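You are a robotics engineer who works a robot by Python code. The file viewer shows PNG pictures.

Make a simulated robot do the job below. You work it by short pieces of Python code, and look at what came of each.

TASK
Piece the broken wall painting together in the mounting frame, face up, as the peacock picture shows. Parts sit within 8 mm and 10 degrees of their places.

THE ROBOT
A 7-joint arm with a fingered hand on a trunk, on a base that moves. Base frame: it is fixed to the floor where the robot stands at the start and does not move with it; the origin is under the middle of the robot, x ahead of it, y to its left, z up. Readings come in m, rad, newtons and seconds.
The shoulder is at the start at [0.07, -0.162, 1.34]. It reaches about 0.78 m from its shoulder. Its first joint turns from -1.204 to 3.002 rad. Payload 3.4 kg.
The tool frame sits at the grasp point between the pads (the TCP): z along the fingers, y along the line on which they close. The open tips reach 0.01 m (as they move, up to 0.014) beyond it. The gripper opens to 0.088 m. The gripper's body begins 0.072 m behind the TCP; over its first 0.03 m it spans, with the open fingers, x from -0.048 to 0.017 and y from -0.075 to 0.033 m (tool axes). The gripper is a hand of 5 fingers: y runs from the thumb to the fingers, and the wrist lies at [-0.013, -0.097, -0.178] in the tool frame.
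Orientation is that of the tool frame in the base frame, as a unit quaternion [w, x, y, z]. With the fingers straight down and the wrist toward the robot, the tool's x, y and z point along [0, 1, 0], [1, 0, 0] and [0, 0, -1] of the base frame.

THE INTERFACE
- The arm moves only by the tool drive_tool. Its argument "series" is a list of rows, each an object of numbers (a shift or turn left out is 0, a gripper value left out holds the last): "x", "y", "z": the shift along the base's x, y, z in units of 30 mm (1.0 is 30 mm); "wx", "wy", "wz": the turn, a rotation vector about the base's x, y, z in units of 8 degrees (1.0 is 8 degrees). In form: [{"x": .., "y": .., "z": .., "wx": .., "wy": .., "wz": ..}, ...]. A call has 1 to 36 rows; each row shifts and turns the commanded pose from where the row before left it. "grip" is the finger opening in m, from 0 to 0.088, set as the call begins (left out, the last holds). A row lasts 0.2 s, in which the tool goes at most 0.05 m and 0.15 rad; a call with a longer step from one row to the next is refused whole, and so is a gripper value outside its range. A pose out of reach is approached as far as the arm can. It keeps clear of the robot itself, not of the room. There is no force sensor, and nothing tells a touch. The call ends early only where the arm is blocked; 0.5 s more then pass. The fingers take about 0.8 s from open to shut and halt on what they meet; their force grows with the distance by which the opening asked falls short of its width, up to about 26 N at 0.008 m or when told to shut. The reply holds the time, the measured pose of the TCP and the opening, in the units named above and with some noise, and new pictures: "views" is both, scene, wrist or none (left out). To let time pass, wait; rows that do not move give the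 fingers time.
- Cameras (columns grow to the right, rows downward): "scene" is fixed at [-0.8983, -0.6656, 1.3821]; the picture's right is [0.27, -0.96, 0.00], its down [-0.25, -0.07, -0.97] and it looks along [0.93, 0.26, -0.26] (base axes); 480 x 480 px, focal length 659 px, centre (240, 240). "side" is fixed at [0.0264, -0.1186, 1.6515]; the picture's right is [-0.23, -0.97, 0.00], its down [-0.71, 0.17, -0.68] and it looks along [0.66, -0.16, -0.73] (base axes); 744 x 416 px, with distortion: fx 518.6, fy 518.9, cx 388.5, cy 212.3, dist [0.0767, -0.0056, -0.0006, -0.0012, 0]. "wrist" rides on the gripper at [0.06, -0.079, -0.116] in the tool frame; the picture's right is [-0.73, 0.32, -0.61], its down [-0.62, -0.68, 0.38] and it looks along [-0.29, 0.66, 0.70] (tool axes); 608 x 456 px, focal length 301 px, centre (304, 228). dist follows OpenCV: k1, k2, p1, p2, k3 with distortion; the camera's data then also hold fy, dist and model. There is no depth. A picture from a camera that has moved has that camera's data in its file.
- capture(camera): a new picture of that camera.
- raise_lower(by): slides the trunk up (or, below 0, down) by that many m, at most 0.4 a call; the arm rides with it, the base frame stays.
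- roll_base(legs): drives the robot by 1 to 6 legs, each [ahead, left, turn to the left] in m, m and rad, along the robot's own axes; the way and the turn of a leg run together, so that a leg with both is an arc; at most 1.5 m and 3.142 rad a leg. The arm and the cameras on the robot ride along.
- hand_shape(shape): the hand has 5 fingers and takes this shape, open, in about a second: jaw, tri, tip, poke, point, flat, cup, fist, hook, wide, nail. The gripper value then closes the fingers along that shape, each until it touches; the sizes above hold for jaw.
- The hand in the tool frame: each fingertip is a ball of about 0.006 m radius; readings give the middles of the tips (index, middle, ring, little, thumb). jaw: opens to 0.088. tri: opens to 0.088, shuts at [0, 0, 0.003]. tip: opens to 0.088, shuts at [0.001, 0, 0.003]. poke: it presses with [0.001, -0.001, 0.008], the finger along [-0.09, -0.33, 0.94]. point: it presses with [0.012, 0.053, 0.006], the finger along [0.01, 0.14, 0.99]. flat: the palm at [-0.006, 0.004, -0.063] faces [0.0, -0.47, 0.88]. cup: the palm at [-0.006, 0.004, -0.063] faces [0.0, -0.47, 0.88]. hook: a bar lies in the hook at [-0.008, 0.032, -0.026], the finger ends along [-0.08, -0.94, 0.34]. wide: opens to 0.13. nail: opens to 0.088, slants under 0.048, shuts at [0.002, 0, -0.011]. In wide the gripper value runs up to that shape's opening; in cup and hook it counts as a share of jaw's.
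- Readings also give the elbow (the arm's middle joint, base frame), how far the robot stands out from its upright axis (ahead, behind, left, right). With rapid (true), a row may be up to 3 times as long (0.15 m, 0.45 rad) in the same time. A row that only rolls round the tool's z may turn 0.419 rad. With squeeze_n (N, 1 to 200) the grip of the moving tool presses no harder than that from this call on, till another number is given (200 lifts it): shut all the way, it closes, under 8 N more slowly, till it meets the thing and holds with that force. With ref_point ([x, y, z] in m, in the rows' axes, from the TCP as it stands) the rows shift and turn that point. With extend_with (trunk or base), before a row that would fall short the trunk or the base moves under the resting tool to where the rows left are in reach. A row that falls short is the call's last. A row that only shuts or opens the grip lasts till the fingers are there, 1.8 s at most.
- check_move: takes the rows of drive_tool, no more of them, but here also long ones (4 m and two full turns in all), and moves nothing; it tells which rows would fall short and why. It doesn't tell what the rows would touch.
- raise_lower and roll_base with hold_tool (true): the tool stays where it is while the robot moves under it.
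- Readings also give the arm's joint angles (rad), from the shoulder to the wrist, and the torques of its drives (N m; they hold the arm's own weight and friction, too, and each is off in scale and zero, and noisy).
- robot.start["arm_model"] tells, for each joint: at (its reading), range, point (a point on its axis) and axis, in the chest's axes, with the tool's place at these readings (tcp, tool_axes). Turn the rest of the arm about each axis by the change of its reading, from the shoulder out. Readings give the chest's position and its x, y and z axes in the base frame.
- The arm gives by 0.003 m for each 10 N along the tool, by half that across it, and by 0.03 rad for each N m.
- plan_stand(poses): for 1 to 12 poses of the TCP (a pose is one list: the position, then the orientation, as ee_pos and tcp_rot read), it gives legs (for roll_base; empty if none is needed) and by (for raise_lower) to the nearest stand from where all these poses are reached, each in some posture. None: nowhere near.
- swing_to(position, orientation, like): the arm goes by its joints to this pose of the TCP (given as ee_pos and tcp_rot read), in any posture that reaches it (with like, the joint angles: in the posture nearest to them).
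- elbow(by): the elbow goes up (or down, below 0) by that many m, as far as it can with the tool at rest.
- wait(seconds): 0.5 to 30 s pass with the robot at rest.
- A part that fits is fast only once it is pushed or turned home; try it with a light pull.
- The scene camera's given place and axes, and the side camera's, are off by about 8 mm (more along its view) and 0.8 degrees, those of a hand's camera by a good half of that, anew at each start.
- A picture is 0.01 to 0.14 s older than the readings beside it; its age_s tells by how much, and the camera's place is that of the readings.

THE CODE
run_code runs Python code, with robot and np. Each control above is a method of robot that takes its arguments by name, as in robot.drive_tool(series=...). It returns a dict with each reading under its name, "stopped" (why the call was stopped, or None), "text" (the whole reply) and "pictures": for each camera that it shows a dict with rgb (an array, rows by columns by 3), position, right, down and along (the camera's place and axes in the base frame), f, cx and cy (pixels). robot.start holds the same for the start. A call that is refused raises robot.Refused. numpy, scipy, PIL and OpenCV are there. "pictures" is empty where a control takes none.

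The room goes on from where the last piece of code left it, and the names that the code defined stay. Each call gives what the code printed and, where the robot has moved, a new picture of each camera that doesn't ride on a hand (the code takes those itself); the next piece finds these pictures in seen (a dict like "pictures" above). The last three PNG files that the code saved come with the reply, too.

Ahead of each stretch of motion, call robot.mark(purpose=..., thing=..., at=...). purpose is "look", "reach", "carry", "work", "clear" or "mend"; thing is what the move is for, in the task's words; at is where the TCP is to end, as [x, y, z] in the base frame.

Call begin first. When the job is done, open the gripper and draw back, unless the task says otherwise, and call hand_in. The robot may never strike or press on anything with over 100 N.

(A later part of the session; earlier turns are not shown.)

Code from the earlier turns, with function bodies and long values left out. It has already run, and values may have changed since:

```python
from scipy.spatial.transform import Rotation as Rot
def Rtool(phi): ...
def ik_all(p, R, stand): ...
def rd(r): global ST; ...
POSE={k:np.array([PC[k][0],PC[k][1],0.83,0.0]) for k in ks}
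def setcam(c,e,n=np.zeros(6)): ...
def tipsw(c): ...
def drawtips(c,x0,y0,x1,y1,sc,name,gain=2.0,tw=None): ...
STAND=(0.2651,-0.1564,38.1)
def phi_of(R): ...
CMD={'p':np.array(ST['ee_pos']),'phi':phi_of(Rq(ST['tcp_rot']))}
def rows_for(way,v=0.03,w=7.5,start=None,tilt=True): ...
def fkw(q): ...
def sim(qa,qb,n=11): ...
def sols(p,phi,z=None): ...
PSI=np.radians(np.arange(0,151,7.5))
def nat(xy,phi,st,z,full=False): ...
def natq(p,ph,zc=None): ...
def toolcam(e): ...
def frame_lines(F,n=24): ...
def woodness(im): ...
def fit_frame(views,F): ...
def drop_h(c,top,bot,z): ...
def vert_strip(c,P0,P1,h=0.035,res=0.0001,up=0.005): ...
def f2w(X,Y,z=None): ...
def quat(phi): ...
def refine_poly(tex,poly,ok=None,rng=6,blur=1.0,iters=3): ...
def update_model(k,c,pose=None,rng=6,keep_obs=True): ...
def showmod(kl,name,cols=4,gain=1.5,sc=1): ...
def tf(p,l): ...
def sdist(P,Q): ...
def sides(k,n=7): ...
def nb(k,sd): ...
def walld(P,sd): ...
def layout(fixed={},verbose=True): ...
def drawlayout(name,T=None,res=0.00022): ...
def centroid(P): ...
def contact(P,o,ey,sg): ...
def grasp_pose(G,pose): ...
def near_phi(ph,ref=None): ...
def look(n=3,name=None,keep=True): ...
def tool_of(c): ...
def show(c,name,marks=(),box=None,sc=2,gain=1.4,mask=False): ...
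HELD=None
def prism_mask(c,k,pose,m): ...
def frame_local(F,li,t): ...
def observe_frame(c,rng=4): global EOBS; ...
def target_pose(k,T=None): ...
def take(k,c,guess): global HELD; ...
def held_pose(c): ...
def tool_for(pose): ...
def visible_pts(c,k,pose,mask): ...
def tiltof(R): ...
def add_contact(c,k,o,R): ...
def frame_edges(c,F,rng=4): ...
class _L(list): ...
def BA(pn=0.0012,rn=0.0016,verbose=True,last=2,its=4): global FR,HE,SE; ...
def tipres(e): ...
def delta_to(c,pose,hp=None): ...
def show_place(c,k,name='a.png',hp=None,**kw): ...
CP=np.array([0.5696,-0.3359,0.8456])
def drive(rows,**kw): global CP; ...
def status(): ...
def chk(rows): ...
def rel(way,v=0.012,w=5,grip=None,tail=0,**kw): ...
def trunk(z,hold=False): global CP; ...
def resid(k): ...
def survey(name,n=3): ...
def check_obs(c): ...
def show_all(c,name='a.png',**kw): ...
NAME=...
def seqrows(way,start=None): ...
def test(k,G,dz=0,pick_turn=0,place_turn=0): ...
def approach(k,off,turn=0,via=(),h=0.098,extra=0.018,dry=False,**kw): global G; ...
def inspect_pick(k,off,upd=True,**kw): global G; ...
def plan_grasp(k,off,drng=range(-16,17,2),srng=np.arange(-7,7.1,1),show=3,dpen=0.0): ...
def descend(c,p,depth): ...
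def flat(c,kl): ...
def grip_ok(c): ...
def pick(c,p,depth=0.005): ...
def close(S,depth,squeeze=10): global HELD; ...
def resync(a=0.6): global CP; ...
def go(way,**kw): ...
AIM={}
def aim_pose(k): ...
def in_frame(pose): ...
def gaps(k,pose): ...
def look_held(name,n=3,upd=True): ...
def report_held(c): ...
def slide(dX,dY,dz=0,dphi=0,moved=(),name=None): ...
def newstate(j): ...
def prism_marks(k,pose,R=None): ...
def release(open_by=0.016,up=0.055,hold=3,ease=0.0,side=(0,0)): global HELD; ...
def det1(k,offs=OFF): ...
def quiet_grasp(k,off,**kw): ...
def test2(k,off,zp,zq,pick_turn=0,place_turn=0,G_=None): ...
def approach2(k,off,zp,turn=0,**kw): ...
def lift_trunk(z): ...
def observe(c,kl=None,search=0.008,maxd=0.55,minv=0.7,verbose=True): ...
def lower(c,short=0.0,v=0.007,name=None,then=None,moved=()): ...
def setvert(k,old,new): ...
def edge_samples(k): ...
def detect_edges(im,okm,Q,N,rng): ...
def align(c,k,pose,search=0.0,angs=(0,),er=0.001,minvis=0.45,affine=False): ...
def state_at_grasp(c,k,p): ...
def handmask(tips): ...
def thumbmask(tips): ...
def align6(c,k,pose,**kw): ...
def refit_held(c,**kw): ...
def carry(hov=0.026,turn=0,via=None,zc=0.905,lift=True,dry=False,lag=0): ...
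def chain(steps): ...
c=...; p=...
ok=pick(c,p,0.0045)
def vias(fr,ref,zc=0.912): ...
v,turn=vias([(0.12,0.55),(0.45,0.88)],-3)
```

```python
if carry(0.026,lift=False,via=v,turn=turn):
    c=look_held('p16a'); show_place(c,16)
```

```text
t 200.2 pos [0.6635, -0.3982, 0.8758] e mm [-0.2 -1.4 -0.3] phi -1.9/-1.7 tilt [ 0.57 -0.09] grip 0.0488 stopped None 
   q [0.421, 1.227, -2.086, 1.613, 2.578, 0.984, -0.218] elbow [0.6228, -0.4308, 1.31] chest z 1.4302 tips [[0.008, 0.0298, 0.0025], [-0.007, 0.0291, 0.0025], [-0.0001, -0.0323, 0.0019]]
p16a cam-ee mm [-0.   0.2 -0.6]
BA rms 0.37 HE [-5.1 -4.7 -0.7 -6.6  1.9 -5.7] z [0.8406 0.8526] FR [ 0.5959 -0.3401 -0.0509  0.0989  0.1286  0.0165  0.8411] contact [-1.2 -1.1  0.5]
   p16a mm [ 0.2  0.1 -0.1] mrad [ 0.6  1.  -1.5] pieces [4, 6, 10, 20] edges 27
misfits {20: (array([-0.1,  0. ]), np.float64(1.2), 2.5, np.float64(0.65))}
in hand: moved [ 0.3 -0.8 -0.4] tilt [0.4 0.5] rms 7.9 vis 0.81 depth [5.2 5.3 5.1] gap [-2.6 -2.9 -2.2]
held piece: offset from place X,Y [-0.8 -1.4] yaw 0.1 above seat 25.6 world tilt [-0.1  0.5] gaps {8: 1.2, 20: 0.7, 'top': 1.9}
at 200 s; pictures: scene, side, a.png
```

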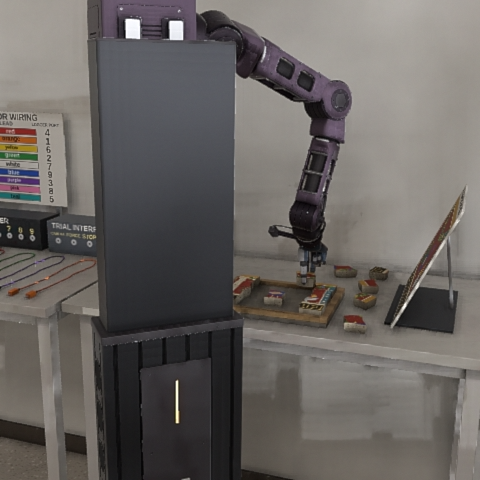

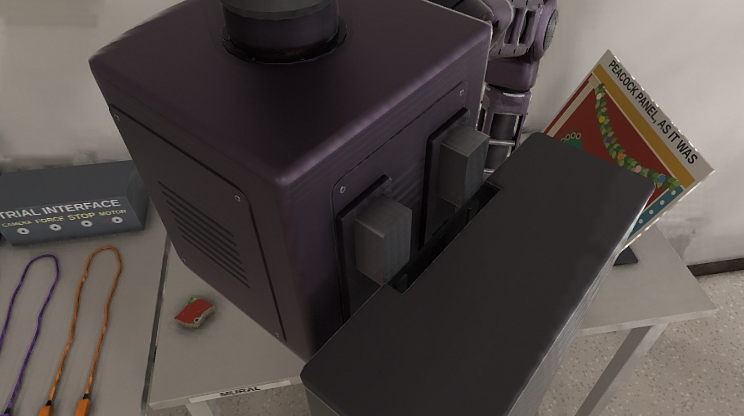

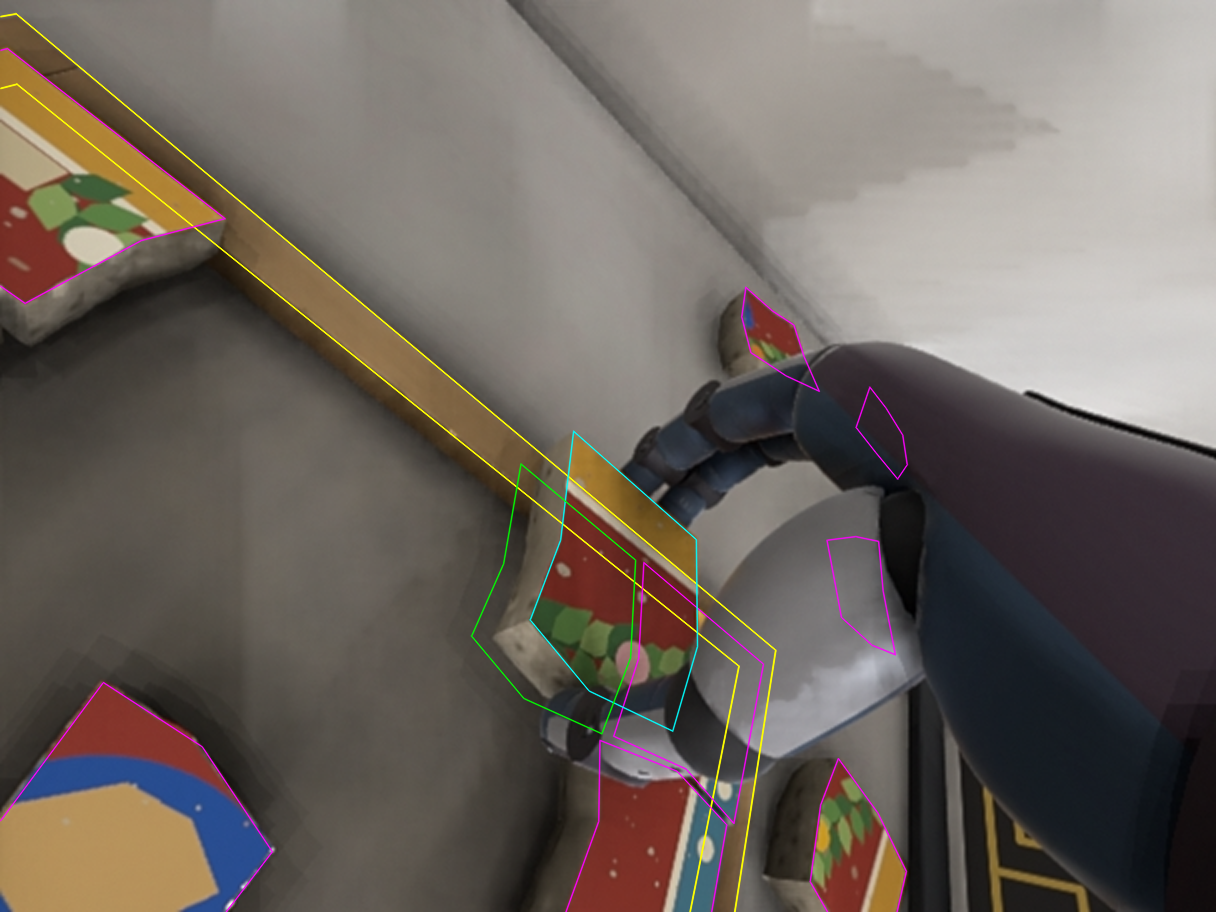

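```python
AIM[16]=(0.1,-0.1,0)
c=lower(c,0.0018); show_place(c,16)
```

```text
lower [  0.9   1.3 -23.8] -0.1 aimed gaps {8: 2.5, 20: 1.8, 'top': 1.0}
t 201.8 pos [0.6638, -0.3975, 0.8522] e mm [-0.7 -1.2  0.1] phi -1.9/-1.8 tilt [ 0.57 -0.09] grip 0.0494 stopped None 
   q [0.384, 1.148, -2.072, 1.496, 2.578, 0.962, -0.173] elbow [0.6159, -0.4257, 1.2883] chest z 1.4302 tips [[0.0085, 0.0301, 0.0034], [-0.007, 0.0302, 0.0026], [0.0016, -0.0337, 0.0031]]
p16b cam-ee mm [ 0.8  2.  -1.1]
BA rms 0.38 HE [-5.1 -4.7 -0.7 -6.6  1.9 -5.7] z [0.8406 0.8526] FR [ 0.5959 -0.3401 -0.0509  0.0989  0.1286  0.0165  0.8411] contact [-1.2 -1.1  0.5]
   p16b mm [-0.1 -0.1 -0.2] mrad [0.1 0.4 2.1] pieces [4, 6, 10, 20] edges 23
misfits {20: (array([-0.2,  0.1]), np.float64(1.2), 2.2, np.float64(0.56))}
in hand: moved [ 0.5 -0.1 -0.2] tilt [-0.4  0.4] rms 7.4 vis 0.82 depth [6.3 5.3 6.4] gap [-2.2 -1.4 -1.1]
held piece: offset from place X,Y [-0.4  0.3] yaw -1.2 above seat 2.0 world tilt [-0.2 -0.3] gaps {8: 3.1, 20: 1.2, 'top': 1.0}
at 202 s; pictures: scene, side, a.png
```

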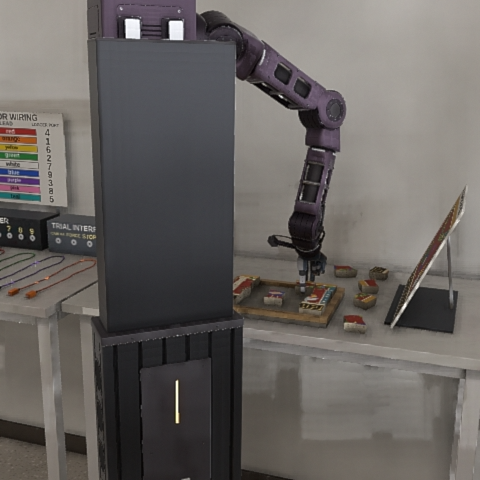

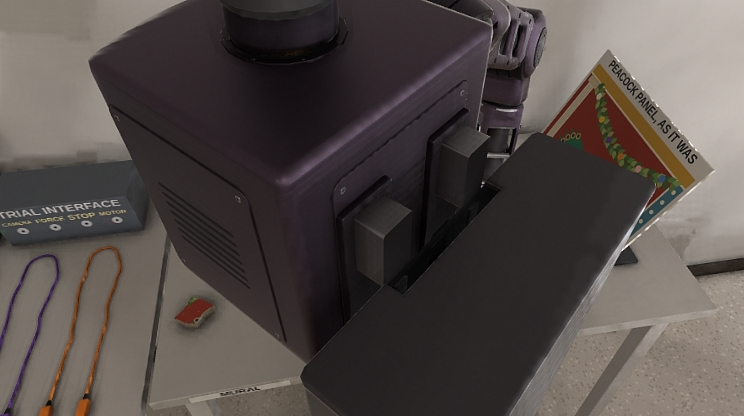

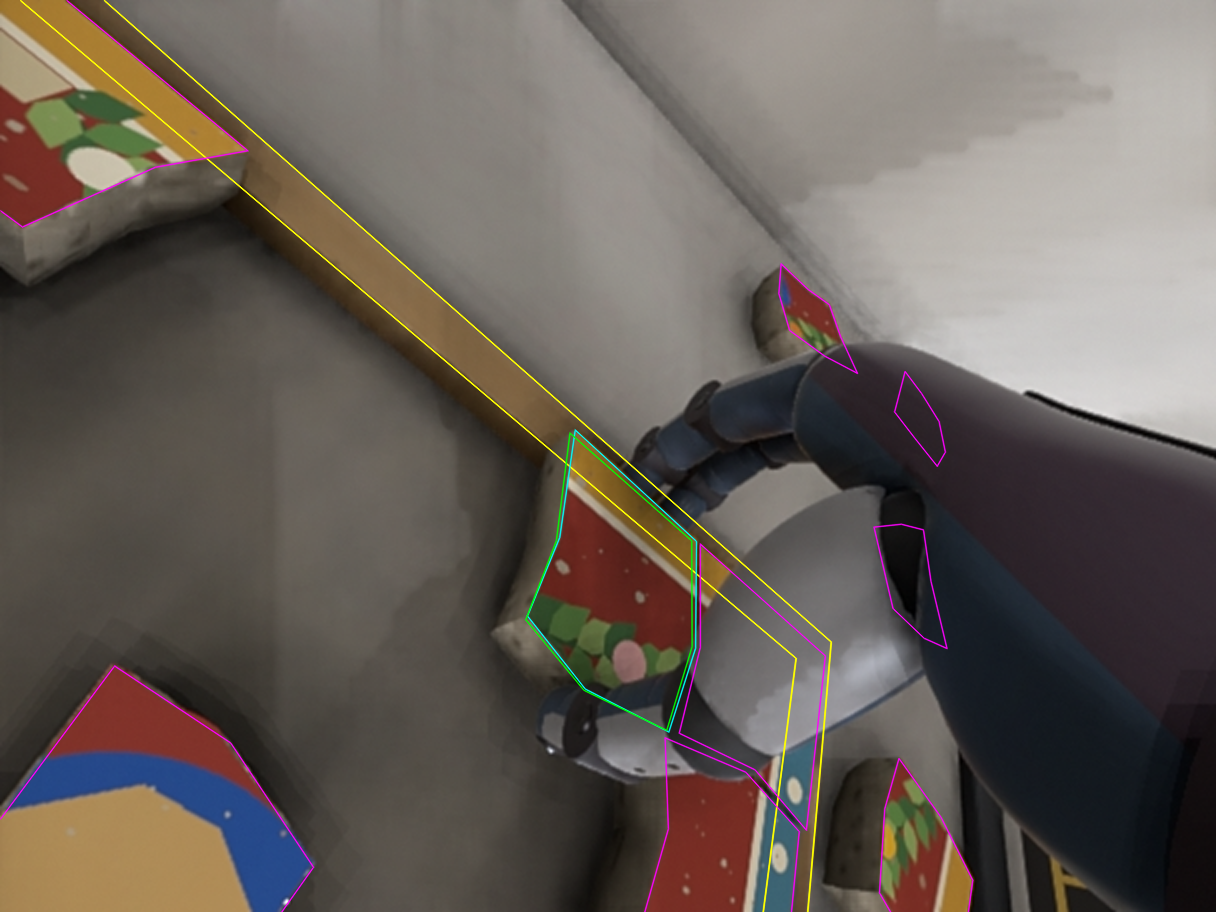

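```python
c=release(ease=0.0005,up=0.06); show_all(c)
test2(10,0,1.43,1.43); test2(9,180,1.35,1.35,0,360); test2(10,90,1.40,1.43); test2(6,90,1.33,1.40); test2(7,90,1.28,1.44); test2(1,0,1.22,1.45); test2(2,180,1.28,1.35)
```

```text
t 204.8 pos [0.6647, -0.3942, 0.911] e mm [ 0.1  0.9 -0.4] phi -1.9/-1.8 tilt [ 0.57 -0.09] grip 0.0669 stopped None 
   q [0.452, 1.347, -2.054, 1.768, 2.59, 0.988, -0.316] elbow [0.6208, -0.4515, 1.3409] chest z 1.4301 tips [[0.008, 0.0377, 0.0038], [-0.0073, 0.0386, 0.0031], [0.0002, -0.0407, 0.003]]
r16 cam-ee mm [ 1.3 -0.5 -0.9]
BA rms 0.40 HE [-5.1 -4.7 -0.7 -6.5  1.9 -5.7] z [0.8406 0.8526] FR [ 0.5959 -0.3401 -0.0508  0.0989  0.1286  0.0165  0.8411] contact [-1.2 -1.1  0.5]
   r16 mm [-0.1 -0.9 -0.2] mrad [ 0.9 -1.4  1.1] pieces [4, 10, 16, 20] edges 37
misfits {20: (array([-0.6,  0. ]), np.float64(2.2), 1.6, np.float64(0.63))}
placed: {14: (0.1, -0.9, 0.4), 19: (0.0, 0.2, -1.2), 8: (0.9, -0.8, -0.4), 20: (1.2, 2.0, 1.2), 18: (1.1, 0.1, 0.8), 3: (-0.1, -0.5, 0.1), 5: (-0.9, 0.8, -0.0), 12: (-0.1, 0.9, 0.4), 4: (0.2, -0.4, 2.1), 16: (-1.1, -0.2, -1.9)}
  piece 16 dz mm -0.7 tilt [-0.1  0.2] rms 1.7 vis 0.96
gaps {8: 2.6, 20: 0.8, 'top': 1.4}
10 trunk 1.43 1.43 phi -2 -> -114 -> -3 would fall short: row 1, 2, 3, 4, 5 (row 1: joint 5 at its end (1 is at the shoulder); short by 0.122 m and 1.571 rad; another posture of the arm reac
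9 trunk 1.35 1.35 phi -2 -> -76 -> 171 would fall short: row 1, 2, 3, 4 (row 1: joint 5 at its end (1 is at the shoulder); short by 0.154 m and 0.96 rad; another posture of the arm reaches 
10 trunk 1.4 1.43 phi -2 -> -30 -> 81 every row is in reach
6 trunk 1.33 1.4 phi -2 -> -55 -> 93 would fall short: row 1, 2, 3, 4 (row 1: joint 5 at its end (1 is at the shoulder); short by 0.194 m and 0.698 rad; another posture of the arm reaches
7 trunk 1.28 1.44 phi -2 -> -22 -> 81 would fall short: row 2 (row 2: joint 1 at its end (1 is at the shoulder); short by 0.06 m and 0.0 rad; another posture of the arm reaches the last po
1 trunk 1.22 1.45 phi -2 -> -3 -> -3 would fall short: row 1, 2, 3, 4, 5 (row 1: joint 5 at its end (1 is at the shoulder); short by 0.49 m and 0.017 rad; another posture of the arm reach
2 trunk 1.28 1.35 phi -2 -> -11 -> 165 would fall short: row 1, 2, 3, 4 (row 1: joint 3, 5 at its end (1 is at the shoulder); short by 0.38 m and 0.14 rad; another posture of the arm reache
at 205 s; pictures: scene, side, a.png
```

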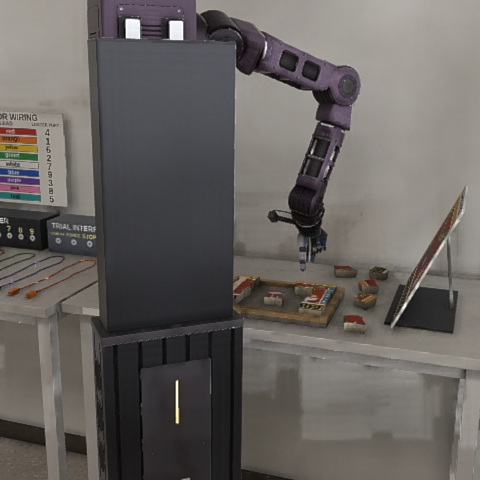

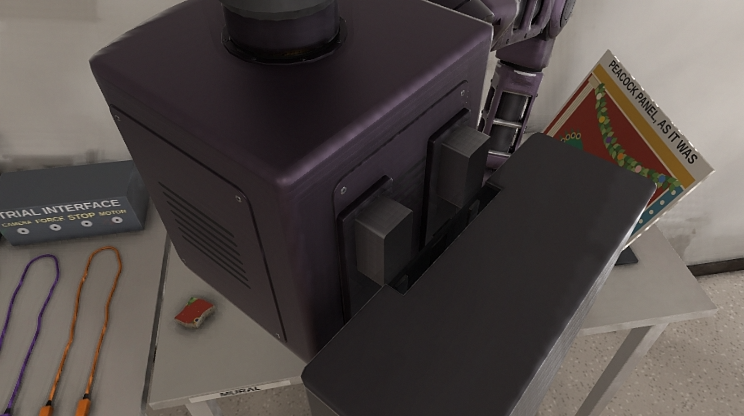

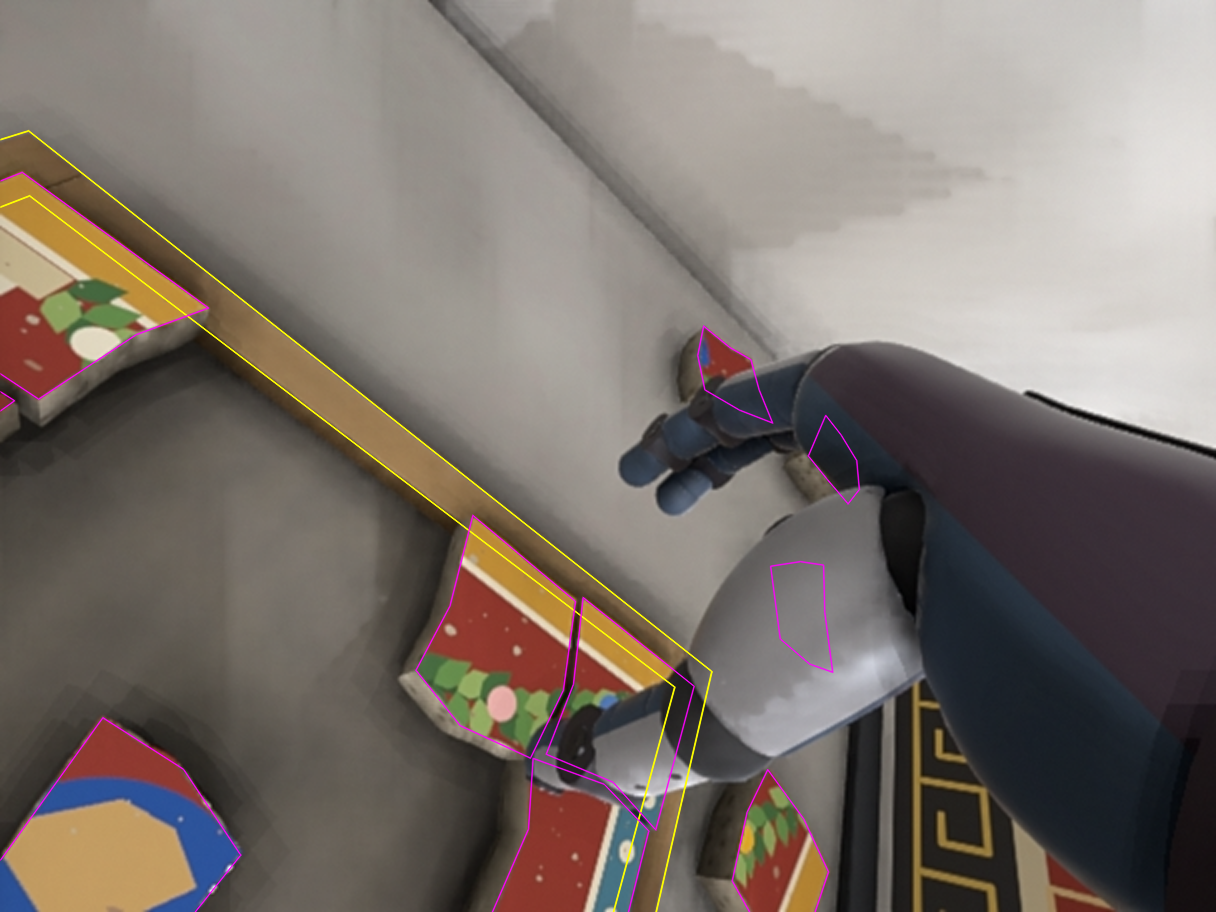

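```python
G=plan_grasp(10,0,show=1); gx,gy,gp=grasp_pose(G,POSE[10]); print(gx,gy,gp)
HP=np.array([[0.06,-0.079,-0.116],[0.08,-0.1,-0.13],[0.0,0.06,0.009],[0,-0.057,0.009],[-0.048,0.06,-0.02],[0.02,0.062,-0.05],[-0.048,-0.075,-0.09],[0.017,0.033,-0.09]])
def sim2(qa,qb,n=13):
    for t in np.linspace(0,1,n):
        p,R,ps=fkw(qa+(qb-qa)*t); P=p+HP@R.T
        print('%.2f'%t,'tcp',np.round(p,3),'z axis',np.round(R[:,2],2),'hand min z %.3f min y %.3f max x %.3f'%(P[:,2].min(),P[:,1].min(),P[:,0].max()),'wrist',np.round(ps[5],3),'elbow',np.round(ps[3],2))
qa=np.array(ST['joint angles'] if 'joint angles' in ST else ST[[x for x in ST if 'joint' in x][0]]); print(qa)
qb=natq((gx,gy,0.94),gp); print(qb); sim2(qa,qb)
```

```text
cost 0.50 d 0 s 2 width 47.9 (0, 0, 1) -0.1
0.651303482643286 -0.544134754371018 -114.39978063455227
[ 0.452  1.347 -2.054  1.768  2.59   0.988 -0.316]
[-0.6108  1.4023 -0.5737  1.4816  1.0871 -0.9971  2.941 ]
0.00 tcp [ 0.664 -0.394  0.912] z axis [ 0.01 -0.   -1.  ] hand min z 0.902 min y -0.444 max x 0.726 wrist [ 0.565 -0.402  1.089] elbow [ 0.62 -0.45  1.34]
0.08 tcp [ 0.656 -0.361  0.906] z axis [-0.07  0.23 -0.97] hand min z 0.891 min y -0.419 max x 0.724 wrist [ 0.572 -0.402  1.086] elbow [ 0.62 -0.46  1.34]
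0.17 tcp [ 0.646 -0.336  0.905] z axis [-0.16  0.42 -0.89] hand min z 0.881 min y -0.402 max x 0.718 wrist [ 0.579 -0.403  1.085] elbow [ 0.61 -0.46  1.34]
0.25 tcp [ 0.634 -0.319  0.906] z axis [-0.24  0.55 -0.8 ] hand min z 0.873 min y -0.390 max x 0.709 wrist [ 0.587 -0.405  1.084] elbow [ 0.61 -0.46  1.34]
0.33 tcp [ 0.623 -0.312  0.907] z axis [-0.31  0.64 -0.71] hand min z 0.865 min y -0.383 max x 0.697 wrist [ 0.596 -0.407  1.084] elbow [ 0.61 -0.47  1.34]
0.42 tcp [ 0.613 -0.314  0.906] z axis [-0.35  0.69 -0.64] hand min z 0.858 min y -0.381 max x 0.683 wrist [ 0.605 -0.411  1.085] elbow [ 0.6  -0.47  1.34]
0.50 tcp [ 0.605 -0.325  0.905] z axis [-0.36  0.7  -0.61] hand min z 0.853 min y -0.393 max x 0.671 wrist [ 0.614 -0.415  1.087] elbow [ 0.6  -0.47  1.34]
0.58 tcp [ 0.6   -0.345  0.902] z axis [-0.36  0.69 -0.63] hand min z 0.850 min y -0.418 max x 0.688 wrist [ 0.624 -0.42   1.089] elbow [ 0.6  -0.47  1.34]
0.67 tcp [ 0.6   -0.373  0.9  ] z axis [-0.33  0.65 -0.69] hand min z 0.851 min y -0.448 max x 0.705 wrist [ 0.634 -0.425  1.093] elbow [ 0.59 -0.48  1.35]
0.75 tcp [ 0.605 -0.409  0.9  ] z axis [-0.29  0.56 -0.78] hand min z 0.858 min y -0.484 max x 0.720 wrist [ 0.645 -0.431  1.098] elbow [ 0.59 -0.48  1.35]
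0.83 tcp [ 0.615 -0.451  0.905] z axis [-0.22  0.42 -0.88] hand min z 0.873 min y -0.529 max x 0.735 wrist [ 0.656 -0.438  1.103] elbow [ 0.59 -0.48  1.35]
0.92 tcp [ 0.63  -0.497  0.918] z axis [-0.12  0.23 -0.96] hand min z 0.897 min y -0.572 max x 0.750 wrist [ 0.667 -0.444  1.11 ] elbow [ 0.59 -0.48  1.36]
1.00 tcp [ 0.649 -0.545  0.94 ] z axis [ 0. -0. -1.] hand min z 0.931 min y -0.609 max x 0.763 wrist [ 0.678 -0.451  1.118] elbow [ 0.59 -0.49  1.36]
at 205 s; pictures: none, as the robot has not moved
```

```python
def iks(p,ph,zc=None):
    r=ik_all(np.array(p),Rtool(ph),STAND+(zc or ST['chest position'][2],)); Q,el,m=r[0],r[1],r[2].copy(); m[Q[:,1]>1.55]=-1
    return Q,el,m
def nearq(p,ph,q0,mmin=0.15,zc=None,cond=None):
    Q,el,m=iks(p,ph,zc); d=np.linalg.norm(Q-q0,axis=1)+100*(m<mmin)
    if cond is not None: d=d+100*~cond(Q)
    i=d.argmin(); return Q[i],m[i]
qa2,m=nearq((CP[0],CP[1],0.975),CMD['phi'],qa,0.0); print(qa2,m)
for ze in (0.96,0.98):
    qb,m=nearq((gx,gy,ze),gp,qa2,0.15,cond=lambda Q:Q[:,6]>2); print(qb,m); sim2(qa2,qb,9)
print(nearq((gx,gy,0.838),gp,qb,0.15))
```

```text
[-0.872   0.2907  0.6438  2.006   0.4309 -0.76    0.395 ] 0.2798997419709526
[-0.5601  0.4993  0.7146  1.5583  0.1452 -1.7196  2.0318] -0.3058939224881163
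0.00 tcp [ 0.662 -0.395  0.975] z axis [ 0.  0. -1.] hand min z 0.966 min y -0.445 max x 0.725 wrist [ 0.565 -0.405  1.152] elbow [ 0.32 -0.45  1.23]
0.12 tcp [ 0.662 -0.412  0.962] z axis [-0.08  0.05 -1.  ] hand min z 0.948 min y -0.474 max x 0.731 wrist [ 0.579 -0.41   1.148] elbow [ 0.33 -0.45  1.22]
0.25 tcp [ 0.662 -0.431  0.953] z axis [-0.13  0.1  -0.99] hand min z 0.935 min y -0.502 max x 0.732 wrist [ 0.593 -0.416  1.144] elbow [ 0.34 -0.45  1.21]
0.38 tcp [ 0.662 -0.45   0.947] z axis [-0.15  0.14 -0.98] hand min z 0.926 min y -0.527 max x 0.728 wrist [ 0.608 -0.421  1.141] elbow [ 0.36 -0.45  1.21]
0.50 tcp [ 0.661 -0.469  0.944] z axis [-0.14  0.16 -0.98] hand min z 0.922 min y -0.548 max x 0.719 wrist [ 0.622 -0.427  1.139] elbow [ 0.37 -0.45  1.21]
0.62 tcp [ 0.66  -0.489  0.943] z axis [-0.11  0.17 -0.98] hand min z 0.923 min y -0.564 max x 0.717 wrist [ 0.636 -0.433  1.137] elbow [ 0.38 -0.45  1.2 ]
0.75 tcp [ 0.658 -0.508  0.946] z axis [-0.07  0.14 -0.99] hand min z 0.928 min y -0.575 max x 0.739 wrist [ 0.65  -0.439  1.136] elbow [ 0.4  -0.44  1.2 ]
0.88 tcp [ 0.655 -0.527  0.951] z axis [-0.03  0.08 -1.  ] hand min z 0.938 min y -0.596 max x 0.754 wrist [ 0.664 -0.445  1.137] elbow [ 0.41 -0.44  1.2 ]
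1.00 tcp [ 0.649 -0.545  0.96 ] z axis [ 0. -0. -1.] hand min z 0.951 min y -0.609 max x 0.763 wrist [ 0.678 -0.451  1.138] elbow [ 0.42 -0.44  1.2 ]
[-0.5883  0.5076  0.7481  1.6288  0.1665 -1.7796  2.0214] -0.365833983868203
0.00 tcp [ 0.662 -0.395  0.975] z axis [ 0.  0. -1.] hand min z 0.966 min y -0.445 max x 0.725 wrist [ 0.565 -0.405  1.152] elbow [ 0.32 -0.45  1.23]
0.12 tcp [ 0.662 -0.412  0.965] z axis [-0.08  0.05 -1.  ] hand min z 0.951 min y -0.474 max x 0.731 wrist [ 0.579 -0.41   1.15 ] elbow [ 0.33 -0.45  1.22]
0.25 tcp [ 0.662 -0.431  0.958] z axis [-0.13  0.09 -0.99] hand min z 0.940 min y -0.502 max x 0.732 wrist [ 0.594 -0.416  1.149] elbow [ 0.34 -0.45  1.22]
0.38 tcp [ 0.662 -0.45   0.955] z axis [-0.15  0.13 -0.98] hand min z 0.934 min y -0.527 max x 0.728 wrist [ 0.608 -0.421  1.148] elbow [ 0.35 -0.45  1.21]
0.50 tcp [ 0.661 -0.47   0.954] z axis [-0.14  0.16 -0.98] hand min z 0.933 min y -0.549 max x 0.719 wrist [ 0.622 -0.427  1.149] elbow [ 0.37 -0.45  1.21]
0.62 tcp [ 0.66  -0.489  0.956] z axis [-0.11  0.16 -0.98] hand min z 0.936 min y -0.565 max x 0.716 wrist [ 0.636 -0.433  1.15 ] elbow [ 0.38 -0.45  1.21]
0.75 tcp [ 0.658 -0.509  0.961] z axis [-0.07  0.14 -0.99] hand min z 0.944 min y -0.575 max x 0.739 wrist [ 0.65  -0.439  1.152] elbow [ 0.39 -0.45  1.2 ]
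0.88 tcp [ 0.655 -0.527  0.969] z axis [-0.03  0.08 -1.  ] hand min z 0.955 min y -0.596 max x 0.754 wrist [ 0.664 -0.445  1.154] elbow [ 0.41 -0.45  1.2 ]
1.00 tcp [ 0.649 -0.545  0.98 ] z axis [ 0. -0. -1.] hand min z 0.971 min y -0.609 max x 0.763 wrist [ 0.678 -0.451  1.158] elbow [ 0.42 -0.45  1.2 ]
(array([-0.3508,  0.6035,  0.2964,  0.9368,  0.2325, -1.2612,  2.2397]), np.float64(0.15249344471003057))
at 205 s; pictures: none, as the robot has not moved
```

```python
def fam(p,ph,zc=None,mmin=0.03,step=3):
    r=ik_all(np.array(p),Rtool(ph),STAND+(zc or ST['chest position'][2],)); Q,el,m=r[0],r[1],r[2]
    idx=np.where(m>mmin)[0]
    for i in idx[::step]: print('  ',np.round(Q[i],2),'m %.2f'%m[i],'elbow',np.round(el[i],2))
print('start'); fam((CP[0],CP[1],0.96),CMD['phi'],step=4)
for z in (0.838,0.94,0.97):
    print(z); fam((gx,gy,z),gp,step=2)
```

```text
start
   [-0.72  0.13  0.76  1.95  0.51 -0.82  0.09] m 0.43 elbow [ 0.31 -0.4   1.19]
   [-0.96  0.46  0.49  1.95  0.27 -0.64  0.73] m 0.19 elbow [ 0.35 -0.48  1.25]
   [-0.79  0.21  0.69  1.95 -2.67  0.77 -2.91] m 0.09 elbow [ 0.31 -0.42  1.2 ]
0.838
   [ 0.06  0.25  1.34  0.94 -0.7  -1.12  1.61] m 0.30 elbow [ 0.5  -0.3   1.14]
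   [-0.05  0.28  1.13  0.94 -0.52 -1.19  1.72] m 0.23 elbow [ 0.49 -0.33  1.14]
   [-0.15  0.34  0.92  0.94 -0.34 -1.24  1.84] m 0.17 elbow [ 0.48 -0.35  1.15]
   [-0.23  0.42  0.72  0.94 -0.15 -1.27  1.97] m 0.14 elbow [ 0.47 -0.37  1.16]
   [-0.3   0.5   0.51  0.94  0.04 -1.28  2.11] m 0.14 elbow [ 0.47 -0.4   1.17]
   [-0.35  0.6   0.3   0.94  0.23 -1.26  2.24] m 0.15 elbow [ 0.48 -0.42  1.19]
   [-0.38  0.71  0.07  0.94  0.42 -1.22  2.37] m 0.19 elbow [ 0.5  -0.43  1.2 ]
   [-0.37  0.82 -0.17  0.94  0.6  -1.16  2.49] m 0.26 elbow [ 0.51 -0.44  1.22]
   [-0.32  0.92 -0.45  0.94  0.79 -1.08  2.6 ] m 0.34 elbow [ 0.54 -0.45  1.24]
   [-0.21  1.01 -0.78  0.94  0.97 -0.98  2.69] m 0.31 elbow [ 0.56 -0.45  1.25]
   [-0.03  1.07 -1.17  0.94  1.15 -0.87  2.77] m 0.23 elbow [ 0.58 -0.44  1.26]
   [ 0.    0.26  1.24  0.94  2.53  1.15 -1.48] m 0.26 elbow [ 0.49 -0.31  1.14]
   [-0.1   0.31  1.03  0.94  2.71  1.22 -1.36] m 0.15 elbow [ 0.48 -0.34  1.14]
   [-0.37  0.66  0.19  0.94 -2.81  1.24 -0.84] m 0.05 elbow [ 0.49 -0.43  1.19]
   [-0.38  0.76 -0.05  0.94 -2.63  1.19 -0.71] m 0.22 elbow [ 0.51 -0.44  1.21]
   [-0.35  0.87 -0.3   0.94 -2.45  1.12 -0.6 ] m 0.29 elbow [ 0.53 -0.45  1.23]
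   [-0.27  0.97 -0.6   0.94 -2.27  1.03 -0.5 ] m 0.38 elbow [ 0.55 -0.45  1.24]
   [-0.13  1.05 -0.96  0.94 -2.09  0.92 -0.41] m 0.49 elbow [ 0.57 -0.44  1.25]
   [ 2.93  2.13  2.37  0.94  0.97 -0.98  2.69] m 0.03 elbow [ 0.56 -0.45  1.25]
0.94
   [-0.84  1.01  0.16  1.48  0.75 -1.37  2.63] m 0.04 elbow [ 0.5  -0.51  1.3 ]
   [-0.86  1.17 -0.02  1.48  0.89 -1.23  2.77] m 0.18 elbow [ 0.54 -0.51  1.33]
   [-0.78  1.33 -0.3   1.48  1.02 -1.08  2.89] m 0.12 elbow [ 0.57 -0.5   1.35]
   [-0.84  1.01  0.16  1.48 -2.4   1.37 -0.51] m 0.04 elbow [ 0.5  -0.51  1.3 ]
   [-0.86  1.17 -0.02  1.48 -2.25  1.23 -0.37] m 0.18 elbow [ 0.54 -0.51  1.33]
   [-0.78  1.33 -0.3   1.48 -2.12  1.08 -0.25] m 0.33 elbow [ 0.57 -0.5   1.35]
0.97
   [-1.03  1.11  0.26  1.59  0.85 -1.35  2.71] m 0.06 elbow [ 0.51 -0.52  1.34]
   [-1.03  1.11  0.26  1.59 -2.29  1.35 -0.43] m 0.06 elbow [ 0.51 -0.52  1.34]
at 205 s; pictures: none, as the robot has not moved
```

```python
print(robot.check_move(series=[dict(z=0.05/0.03)])['text'][:200])
def ikloc(q0,p,ph,its=30):
    q=np.array(q0,float); Rt=Rtool(ph)
    def err(q):
        a,R,_=fkw(q); return np.r_[(np.array(p)-a),0.2*Rot.from_matrix(Rt@R.T).as_rotvec()]
    for _ in range(its):
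        e=err(q); J=np.array([(e-err(q+1e-5*np.eye(7)[i]))/1e-5 for i in range(7)]).T
        q=q+0.5*np.linalg.pinv(J,1e-3)@e
    return q
qa2=ikloc(qa,(CP[0],CP[1],0.96),CMD['phi']); print(qa2)
for p_,ph_ in (((0.66,-0.50,0.96),-75),((0.655,-0.52,0.95),-95),((gx,gy,0.945),gp)):
    print(p_,ph_); fam(p_,ph_,step=2,mmin=0.1)
```

```text
every row is in reach
fingertips at the last pose, as now bent (base frame): [[0.704, -0.389, 0.958], [0.703, -0.404, 0.959], [0.658, -0.416, 1.009], [0.656, -0.425, 1.014], [0.624, -0.394, 0.958]]
[ 0.5065  1.5172 -2.0416  1.9497  2.597   0.9547 -0.4193]
(0.66, -0.5, 0.96) -75
   [-1.02  0.91  0.27  1.82  0.31 -1.28  2.31] m 0.13 elbow [ 0.46 -0.52  1.31]
(0.655, -0.52, 0.95) -95
   [-0.97  1.06  0.14  1.68  0.58 -1.3   2.6 ] m 0.11 elbow [ 0.5  -0.52  1.32]
   [-0.99  1.24 -0.03  1.68  0.68 -1.18  2.78] m 0.16 elbow [ 0.54 -0.51  1.35]
   [-0.97  1.06  0.14  1.68 -2.56  1.3  -0.54] m 0.11 elbow [ 0.5  -0.52  1.32]
   [-0.99  1.24 -0.03  1.68 -2.46  1.18 -0.36] m 0.16 elbow [ 0.54 -0.51  1.35]
   [-0.85  1.41 -0.35  1.68 -2.38  1.04 -0.19] m 0.30 elbow [ 0.59 -0.49  1.37]
(np.float64(0.651303482643286), np.float64(-0.544134754371018), 0.945) -114.39978063455227
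   [-0.9   1.17  0.02  1.5   0.9  -1.24  2.77] m 0.17 elbow [ 0.53 -0.51  1.33]
   [-0.84  1.34 -0.25  1.5   1.03 -1.09  2.89] m 0.11 elbow [ 0.57 -0.5   1.36]
   [-0.89  1.26 -0.1   1.5  -2.18  1.17 -0.31] m 0.25 elbow [ 0.55 -0.5   1.35]
   [-0.68  1.41 -0.5   1.5  -2.05  1.   -0.2 ] m 0.41 elbow [ 0.59 -0.49  1.37]
at 205 s; pictures: scene, side
```

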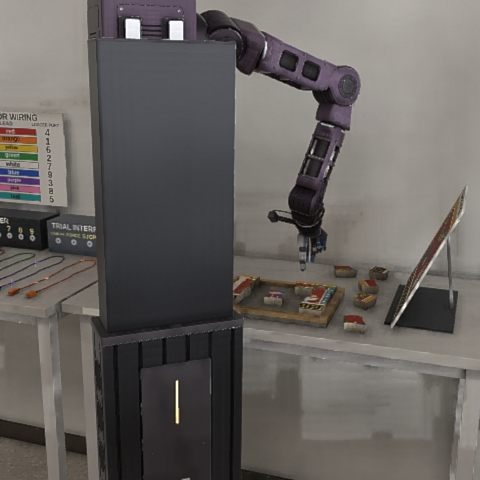

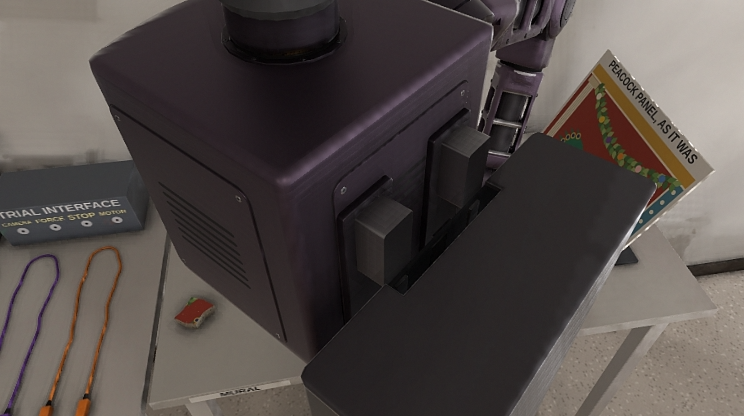

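```python
qb=ikloc([-0.89,1.26,-0.1,1.5,0.96,-1.17,2.83],(gx,gy,0.95),gp); print(qb)
sim2(qa2,qb)
Q,el,m=iks((gx,gy,0.95),gp); print(np.degrees(PSI[[0,-1]]))
```

```text
[-0.9206  1.2768 -0.0736  1.515   0.9841 -1.1606  2.8365]
0.00 tcp [ 0.665 -0.395  0.96 ] z axis [-0.  0. -1.] hand min z 0.951 min y -0.445 max x 0.727 wrist [ 0.567 -0.405  1.138] elbow [ 0.61 -0.47  1.39]
0.08 tcp [ 0.662 -0.348  0.952] z axis [-0.08  0.25 -0.96] hand min z 0.938 min y -0.412 max x 0.730 wrist [ 0.579 -0.398  1.131] elbow [ 0.61 -0.47  1.38]
0.17 tcp [ 0.654 -0.311  0.949] z axis [-0.18  0.44 -0.88] hand min z 0.926 min y -0.387 max x 0.726 wrist [ 0.591 -0.392  1.124] elbow [ 0.61 -0.47  1.37]
0.25 tcp [ 0.641 -0.286  0.948] z axis [-0.29  0.57 -0.77] hand min z 0.915 min y -0.368 max x 0.718 wrist [ 0.601 -0.387  1.119] elbow [ 0.61 -0.47  1.37]
0.33 tcp [ 0.628 -0.271  0.946] z axis [-0.37  0.65 -0.66] hand min z 0.901 min y -0.356 max x 0.706 wrist [ 0.611 -0.384  1.114] elbow [ 0.61 -0.47  1.36]
0.42 tcp [ 0.617 -0.269  0.941] z axis [-0.43  0.69 -0.59] hand min z 0.892 min y -0.351 max x 0.693 wrist [ 0.62  -0.383  1.11 ] elbow [ 0.6  -0.47  1.36]
0.50 tcp [ 0.609 -0.278  0.935] z axis [-0.46  0.7  -0.55] hand min z 0.882 min y -0.352 max x 0.680 wrist [ 0.629 -0.384  1.107] elbow [ 0.6  -0.47  1.35]
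0.58 tcp [ 0.605 -0.297  0.926] z axis [-0.45  0.69 -0.56] hand min z 0.872 min y -0.364 max x 0.690 wrist [ 0.638 -0.387  1.105] elbow [ 0.59 -0.48  1.35]
0.67 tcp [ 0.607 -0.328  0.918] z axis [-0.42  0.66 -0.63] hand min z 0.866 min y -0.399 max x 0.708 wrist [ 0.647 -0.394  1.105] elbow [ 0.59 -0.48  1.35]
0.75 tcp [ 0.613 -0.369  0.912] z axis [-0.35  0.59 -0.73] hand min z 0.867 min y -0.442 max x 0.725 wrist [ 0.656 -0.403  1.108] elbow [ 0.58 -0.49  1.34]
0.83 tcp [ 0.624 -0.42   0.913] z axis [-0.26  0.46 -0.85] hand min z 0.878 min y -0.497 max x 0.741 wrist [ 0.664 -0.416  1.112] elbow [ 0.57 -0.49  1.34]
0.92 tcp [ 0.637 -0.48   0.924] z axis [-0.14  0.26 -0.96] hand min z 0.902 min y -0.555 max x 0.756 wrist [ 0.672 -0.432  1.118] elbow [ 0.56 -0.5   1.35]
1.00 tcp [ 0.651 -0.544  0.95 ] z axis [-0.  0. -1.] hand min z 0.941 min y -0.609 max x 0.765 wrist [ 0.68  -0.451  1.128] elbow [ 0.55 -0.5   1.35]
[  0. 150.]
at 205 s; pictures: none, as the robot has not moved
```

```python
HP=np.array([[0.06,-0.079,-0.116],[0.08,-0.1,-0.13],[0.015,0.046,0.009],[-0.015,0.046,0.009],[0.008,-0.048,0.009],[-0.008,-0.048,0.009],[-0.048,0.02,-0.04],[0.02,0.062,-0.05],[-0.048,-0.075,-0.09],[0.017,0.033,-0.09]])
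def swmin(qa,qb):
    r=[]
    for t in np.linspace(0,1,41):
        p,R,ps=fkw(qa+(qb-qa)*t); P=p+HP@R.T; r.append((P[:,2].min(),P[:,1].min(),P[:,0].max(),P[:,0].min(),p[2]))
    r=np.array(r); return 'hand min z %.3f min y %.3f max x %.3f min x %.3f tcp min z %.3f'%(r[:,0].min(),r[:,1].min(),r[:,2].max(),r[:,3].min(),r[:,4].min())
for za in (0.96,0.98):
    qa2=ikloc(qa,(CP[0],CP[1],za),CMD['phi']); print('start',za,np.round(qa2,2),robot.check_move(series=[dict(z=(za-CP[2])/0.03)])['text'][:22])
    for seed,p_,ph_ in (([-0.89,1.26,-0.1,1.5,0.96,-1.17,2.83],(gx,gy,0.95),gp),([-0.7,1.41,-0.5,1.5,1.09,-1.0,2.9],(gx,gy,0.95),gp),([-0.85,1.41,-0.35,1.68,0.76,-1.04,2.9],(0.655,-0.52,0.95),-95),([-1.02,0.91,0.27,1.82,0.31,-1.28,2.31],(0.66,-0.5,0.96),-75),([-0.89,1.26,-0.1,1.5,0.96,-1.17,2.83],(gx,gy,0.97),gp)):
        qb=ikloc(seed,p_,ph_); print('  ',np.round(p_,3),round(ph_),np.round(qb,2),swmin(qa2,qb))
```

```text
start 0.96 [ 0.51  1.52 -2.04  1.95  2.6   0.95 -0.42] every row is in reach

   [ 0.651 -0.544  0.95 ] -114 [-0.92  1.28 -0.07  1.52  0.98 -1.16  2.84] hand min z 0.872 min y -0.609 max x 0.765 min x 0.567 tcp min z 0.911
   [ 0.651 -0.544  0.95 ] -114 [-0.71  1.44 -0.49  1.51  1.11 -0.99  2.95] hand min z 0.883 min y -0.609 max x 0.765 min x 0.567 tcp min z 0.921
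   [ 0.655 -0.52   0.95 ] -95 [-0.85  1.41 -0.34  1.68  0.77 -1.04  2.94] hand min z 0.885 min y -0.584 max x 0.743 min x 0.540 tcp min z 0.922
   [ 0.66 -0.5   0.96] -75 [-1.02  0.92  0.27  1.82  0.32 -1.29  2.3 ] hand min z 0.871 min y -0.555 max x 0.727 min x 0.503 tcp min z 0.908
   [ 0.651 -0.544  0.97 ] -114 [-1.15  1.36  0.09  1.59  1.05 -1.12  2.89] hand min z 0.888 min y -0.609 max x 0.765 min x 0.567 tcp min z 0.928
start 0.98 [ 0.53  1.59 -2.03  2.02  2.61  0.94 -0.47] every row is in reach

   [ 0.651 -0.544  0.95 ] -114 [-0.92  1.28 -0.07  1.52  0.98 -1.16  2.84] hand min z 0.878 min y -0.609 max x 0.765 min x 0.567 tcp min z 0.916
   [ 0.651 -0.544  0.95 ] -114 [-0.71  1.44 -0.49  1.51  1.11 -0.99  2.95] hand min z 0.890 min y -0.609 max x 0.765 min x 0.567 tcp min z 0.926
   [ 0.655 -0.52   0.95 ] -95 [-0.85  1.41 -0.34  1.68  0.77 -1.04  2.94] hand min z 0.890 min y -0.584 max x 0.743 min x 0.544 tcp min z 0.926
   [ 0.66 -0.5   0.96] -75 [-1.02  0.92  0.27  1.82  0.32 -1.29  2.3 ] hand min z 0.877 min y -0.555 max x 0.728 min x 0.508 tcp min z 0.912
   [ 0.651 -0.544  0.97 ] -114 [-1.15  1.36  0.09  1.59  1.05 -1.12  2.89] hand min z 0.893 min y -0.609 max x 0.765 min x 0.567 tcp min z 0.932
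at 205 s; pictures: scene, side
```

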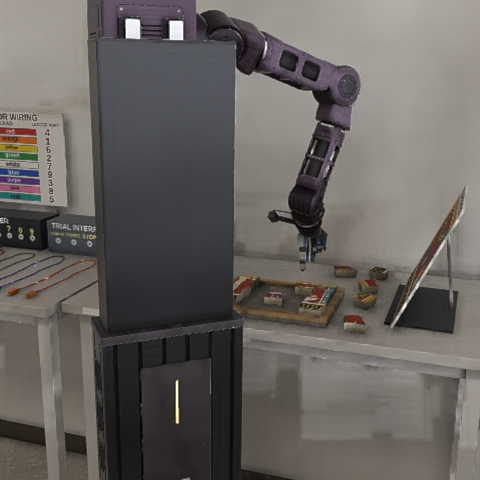

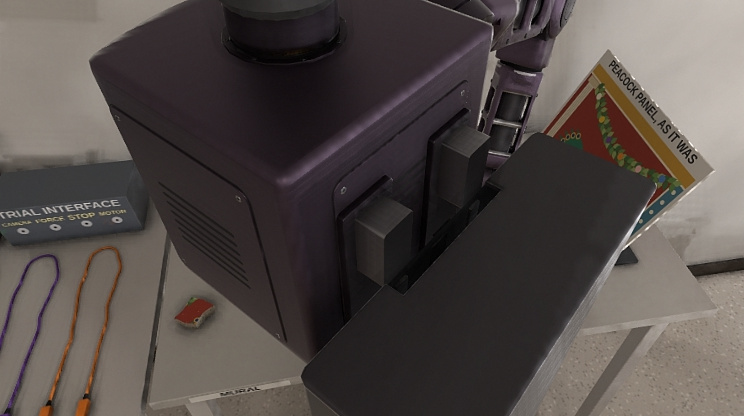

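```python
def quat_of(R):
    x,y,z,w=Rot.from_matrix(R).as_quat(); return [float(w),float(x),float(y),float(z)]
def swing(p,ph,like):
    global CP
    r=robot.swing_to(position=[float(x) for x in p],orientation=quat_of(Rtool(ph)),like=[float(x) for x in like]); rd(r); CP=np.array(p,float); CMD['phi']=ph; status(); resync()
qb=ikloc([-0.95,1.38,-0.15,1.55,1.06,-1.08,2.89],(gx,gy,0.96),gp); qa2=ikloc(qa,(CP[0],CP[1],0.97),CMD['phi']); print(qb,swmin(qa2,qb))
```

```text
[-0.9927  1.3998 -0.1322  1.5526  1.0742 -1.0584  2.9159] hand min z 0.888 min y -0.609 max x 0.765 min x 0.567 tcp min z 0.927
at 205 s; pictures: none, as the robot has not moved
```

```python
robot.mark(purpose='reach',thing=NAME[10],at=[float(gx),float(gy),0.838])
if go([(CP[0],CP[1],0.97,CMD['phi'])]):
    qn=np.array(ST[[x for x in ST if 'joint' in x][0]]); print(swmin(qn,qb))
    swing((gx,gy,0.96),gp,qb)
    c,p=inspect_pick(10,0)
```

```text
t 205.7 pos [0.6644, -0.3941, 0.9705] e mm [-0.2  1.   0.5] phi -1.9/-1.8 tilt [ 0.48 -0.17] grip 0.0662 stopped None 
   q [0.496, 1.55, -2.019, 2.004, 2.608, 0.979, -0.452] elbow [0.6088, -0.4793, 1.3977] chest z 1.4288 tips [[0.008, 0.0377, 0.0038], [-0.0073, 0.0386, 0.0031], [0.0002, -0.0407, 0.003]]
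hand min z 0.887 min y -0.608 max x 0.764 min x 0.563 tcp min z 0.926
t 209.3 pos [0.6518, -0.5444, 0.9598] e mm [ 0.5 -0.3 -0.2] phi -114.4/-114.4 tilt [-0.02 -0.11] grip 0.0662 stopped None 
   q [-1.044, 1.398, -0.077, 1.569, 1.066, -1.07, 2.923] elbow [0.5777, -0.4947, 1.3751] chest z 1.428 tips [[0.008, 0.0377, 0.0038], [-0.0073, 0.0386, 0.0031], [0.0002, -0.0407, 0.003]]
h10 cam-ee mm [-1.  -0.2 -1.9]
BA rms 0.40 HE [-5.1 -4.7 -0.7 -6.6  2.  -5.7] z [0.8406 0.8526] FR [ 0.5959 -0.3401 -0.0508  0.0989  0.1286  0.0165  0.8411] contact [-1.2 -1.1  0.4]
   h10 mm [ 0.1 -1.2  0.7] mrad [ 0.5 -0.1 -0.8] pieces [9, 10] edges 0
placed: {14: (0.1, -0.9, 0.4), 19: (0.0, 0.2, -1.2), 8: (0.9, -0.8, -0.4), 20: (1.2, 2.0, 1.2), 18: (1.1, 0.1, 0.8), 3: (-0.0, -0.5, 0.1), 5: (-0.9, 0.8, -0.0), 12: (-0.1, 0.9, 0.4), 4: (0.2, -0.4, 2.1), 16: (-1.2, -0.2, -1.9)}
vis 1.0 rms 2.84574666577965
cost 2.55 d -2 s 4 width 48.4 (2, 2, -1) -0.6
cost 2.85 d 0 s 5 width 48.4 (0, 0, -2) -0.1
clearance to others mm 32.9 to itself [7.8 7.2 7.5]
at 209 s; pictures: scene, side, a.png, b.png
```

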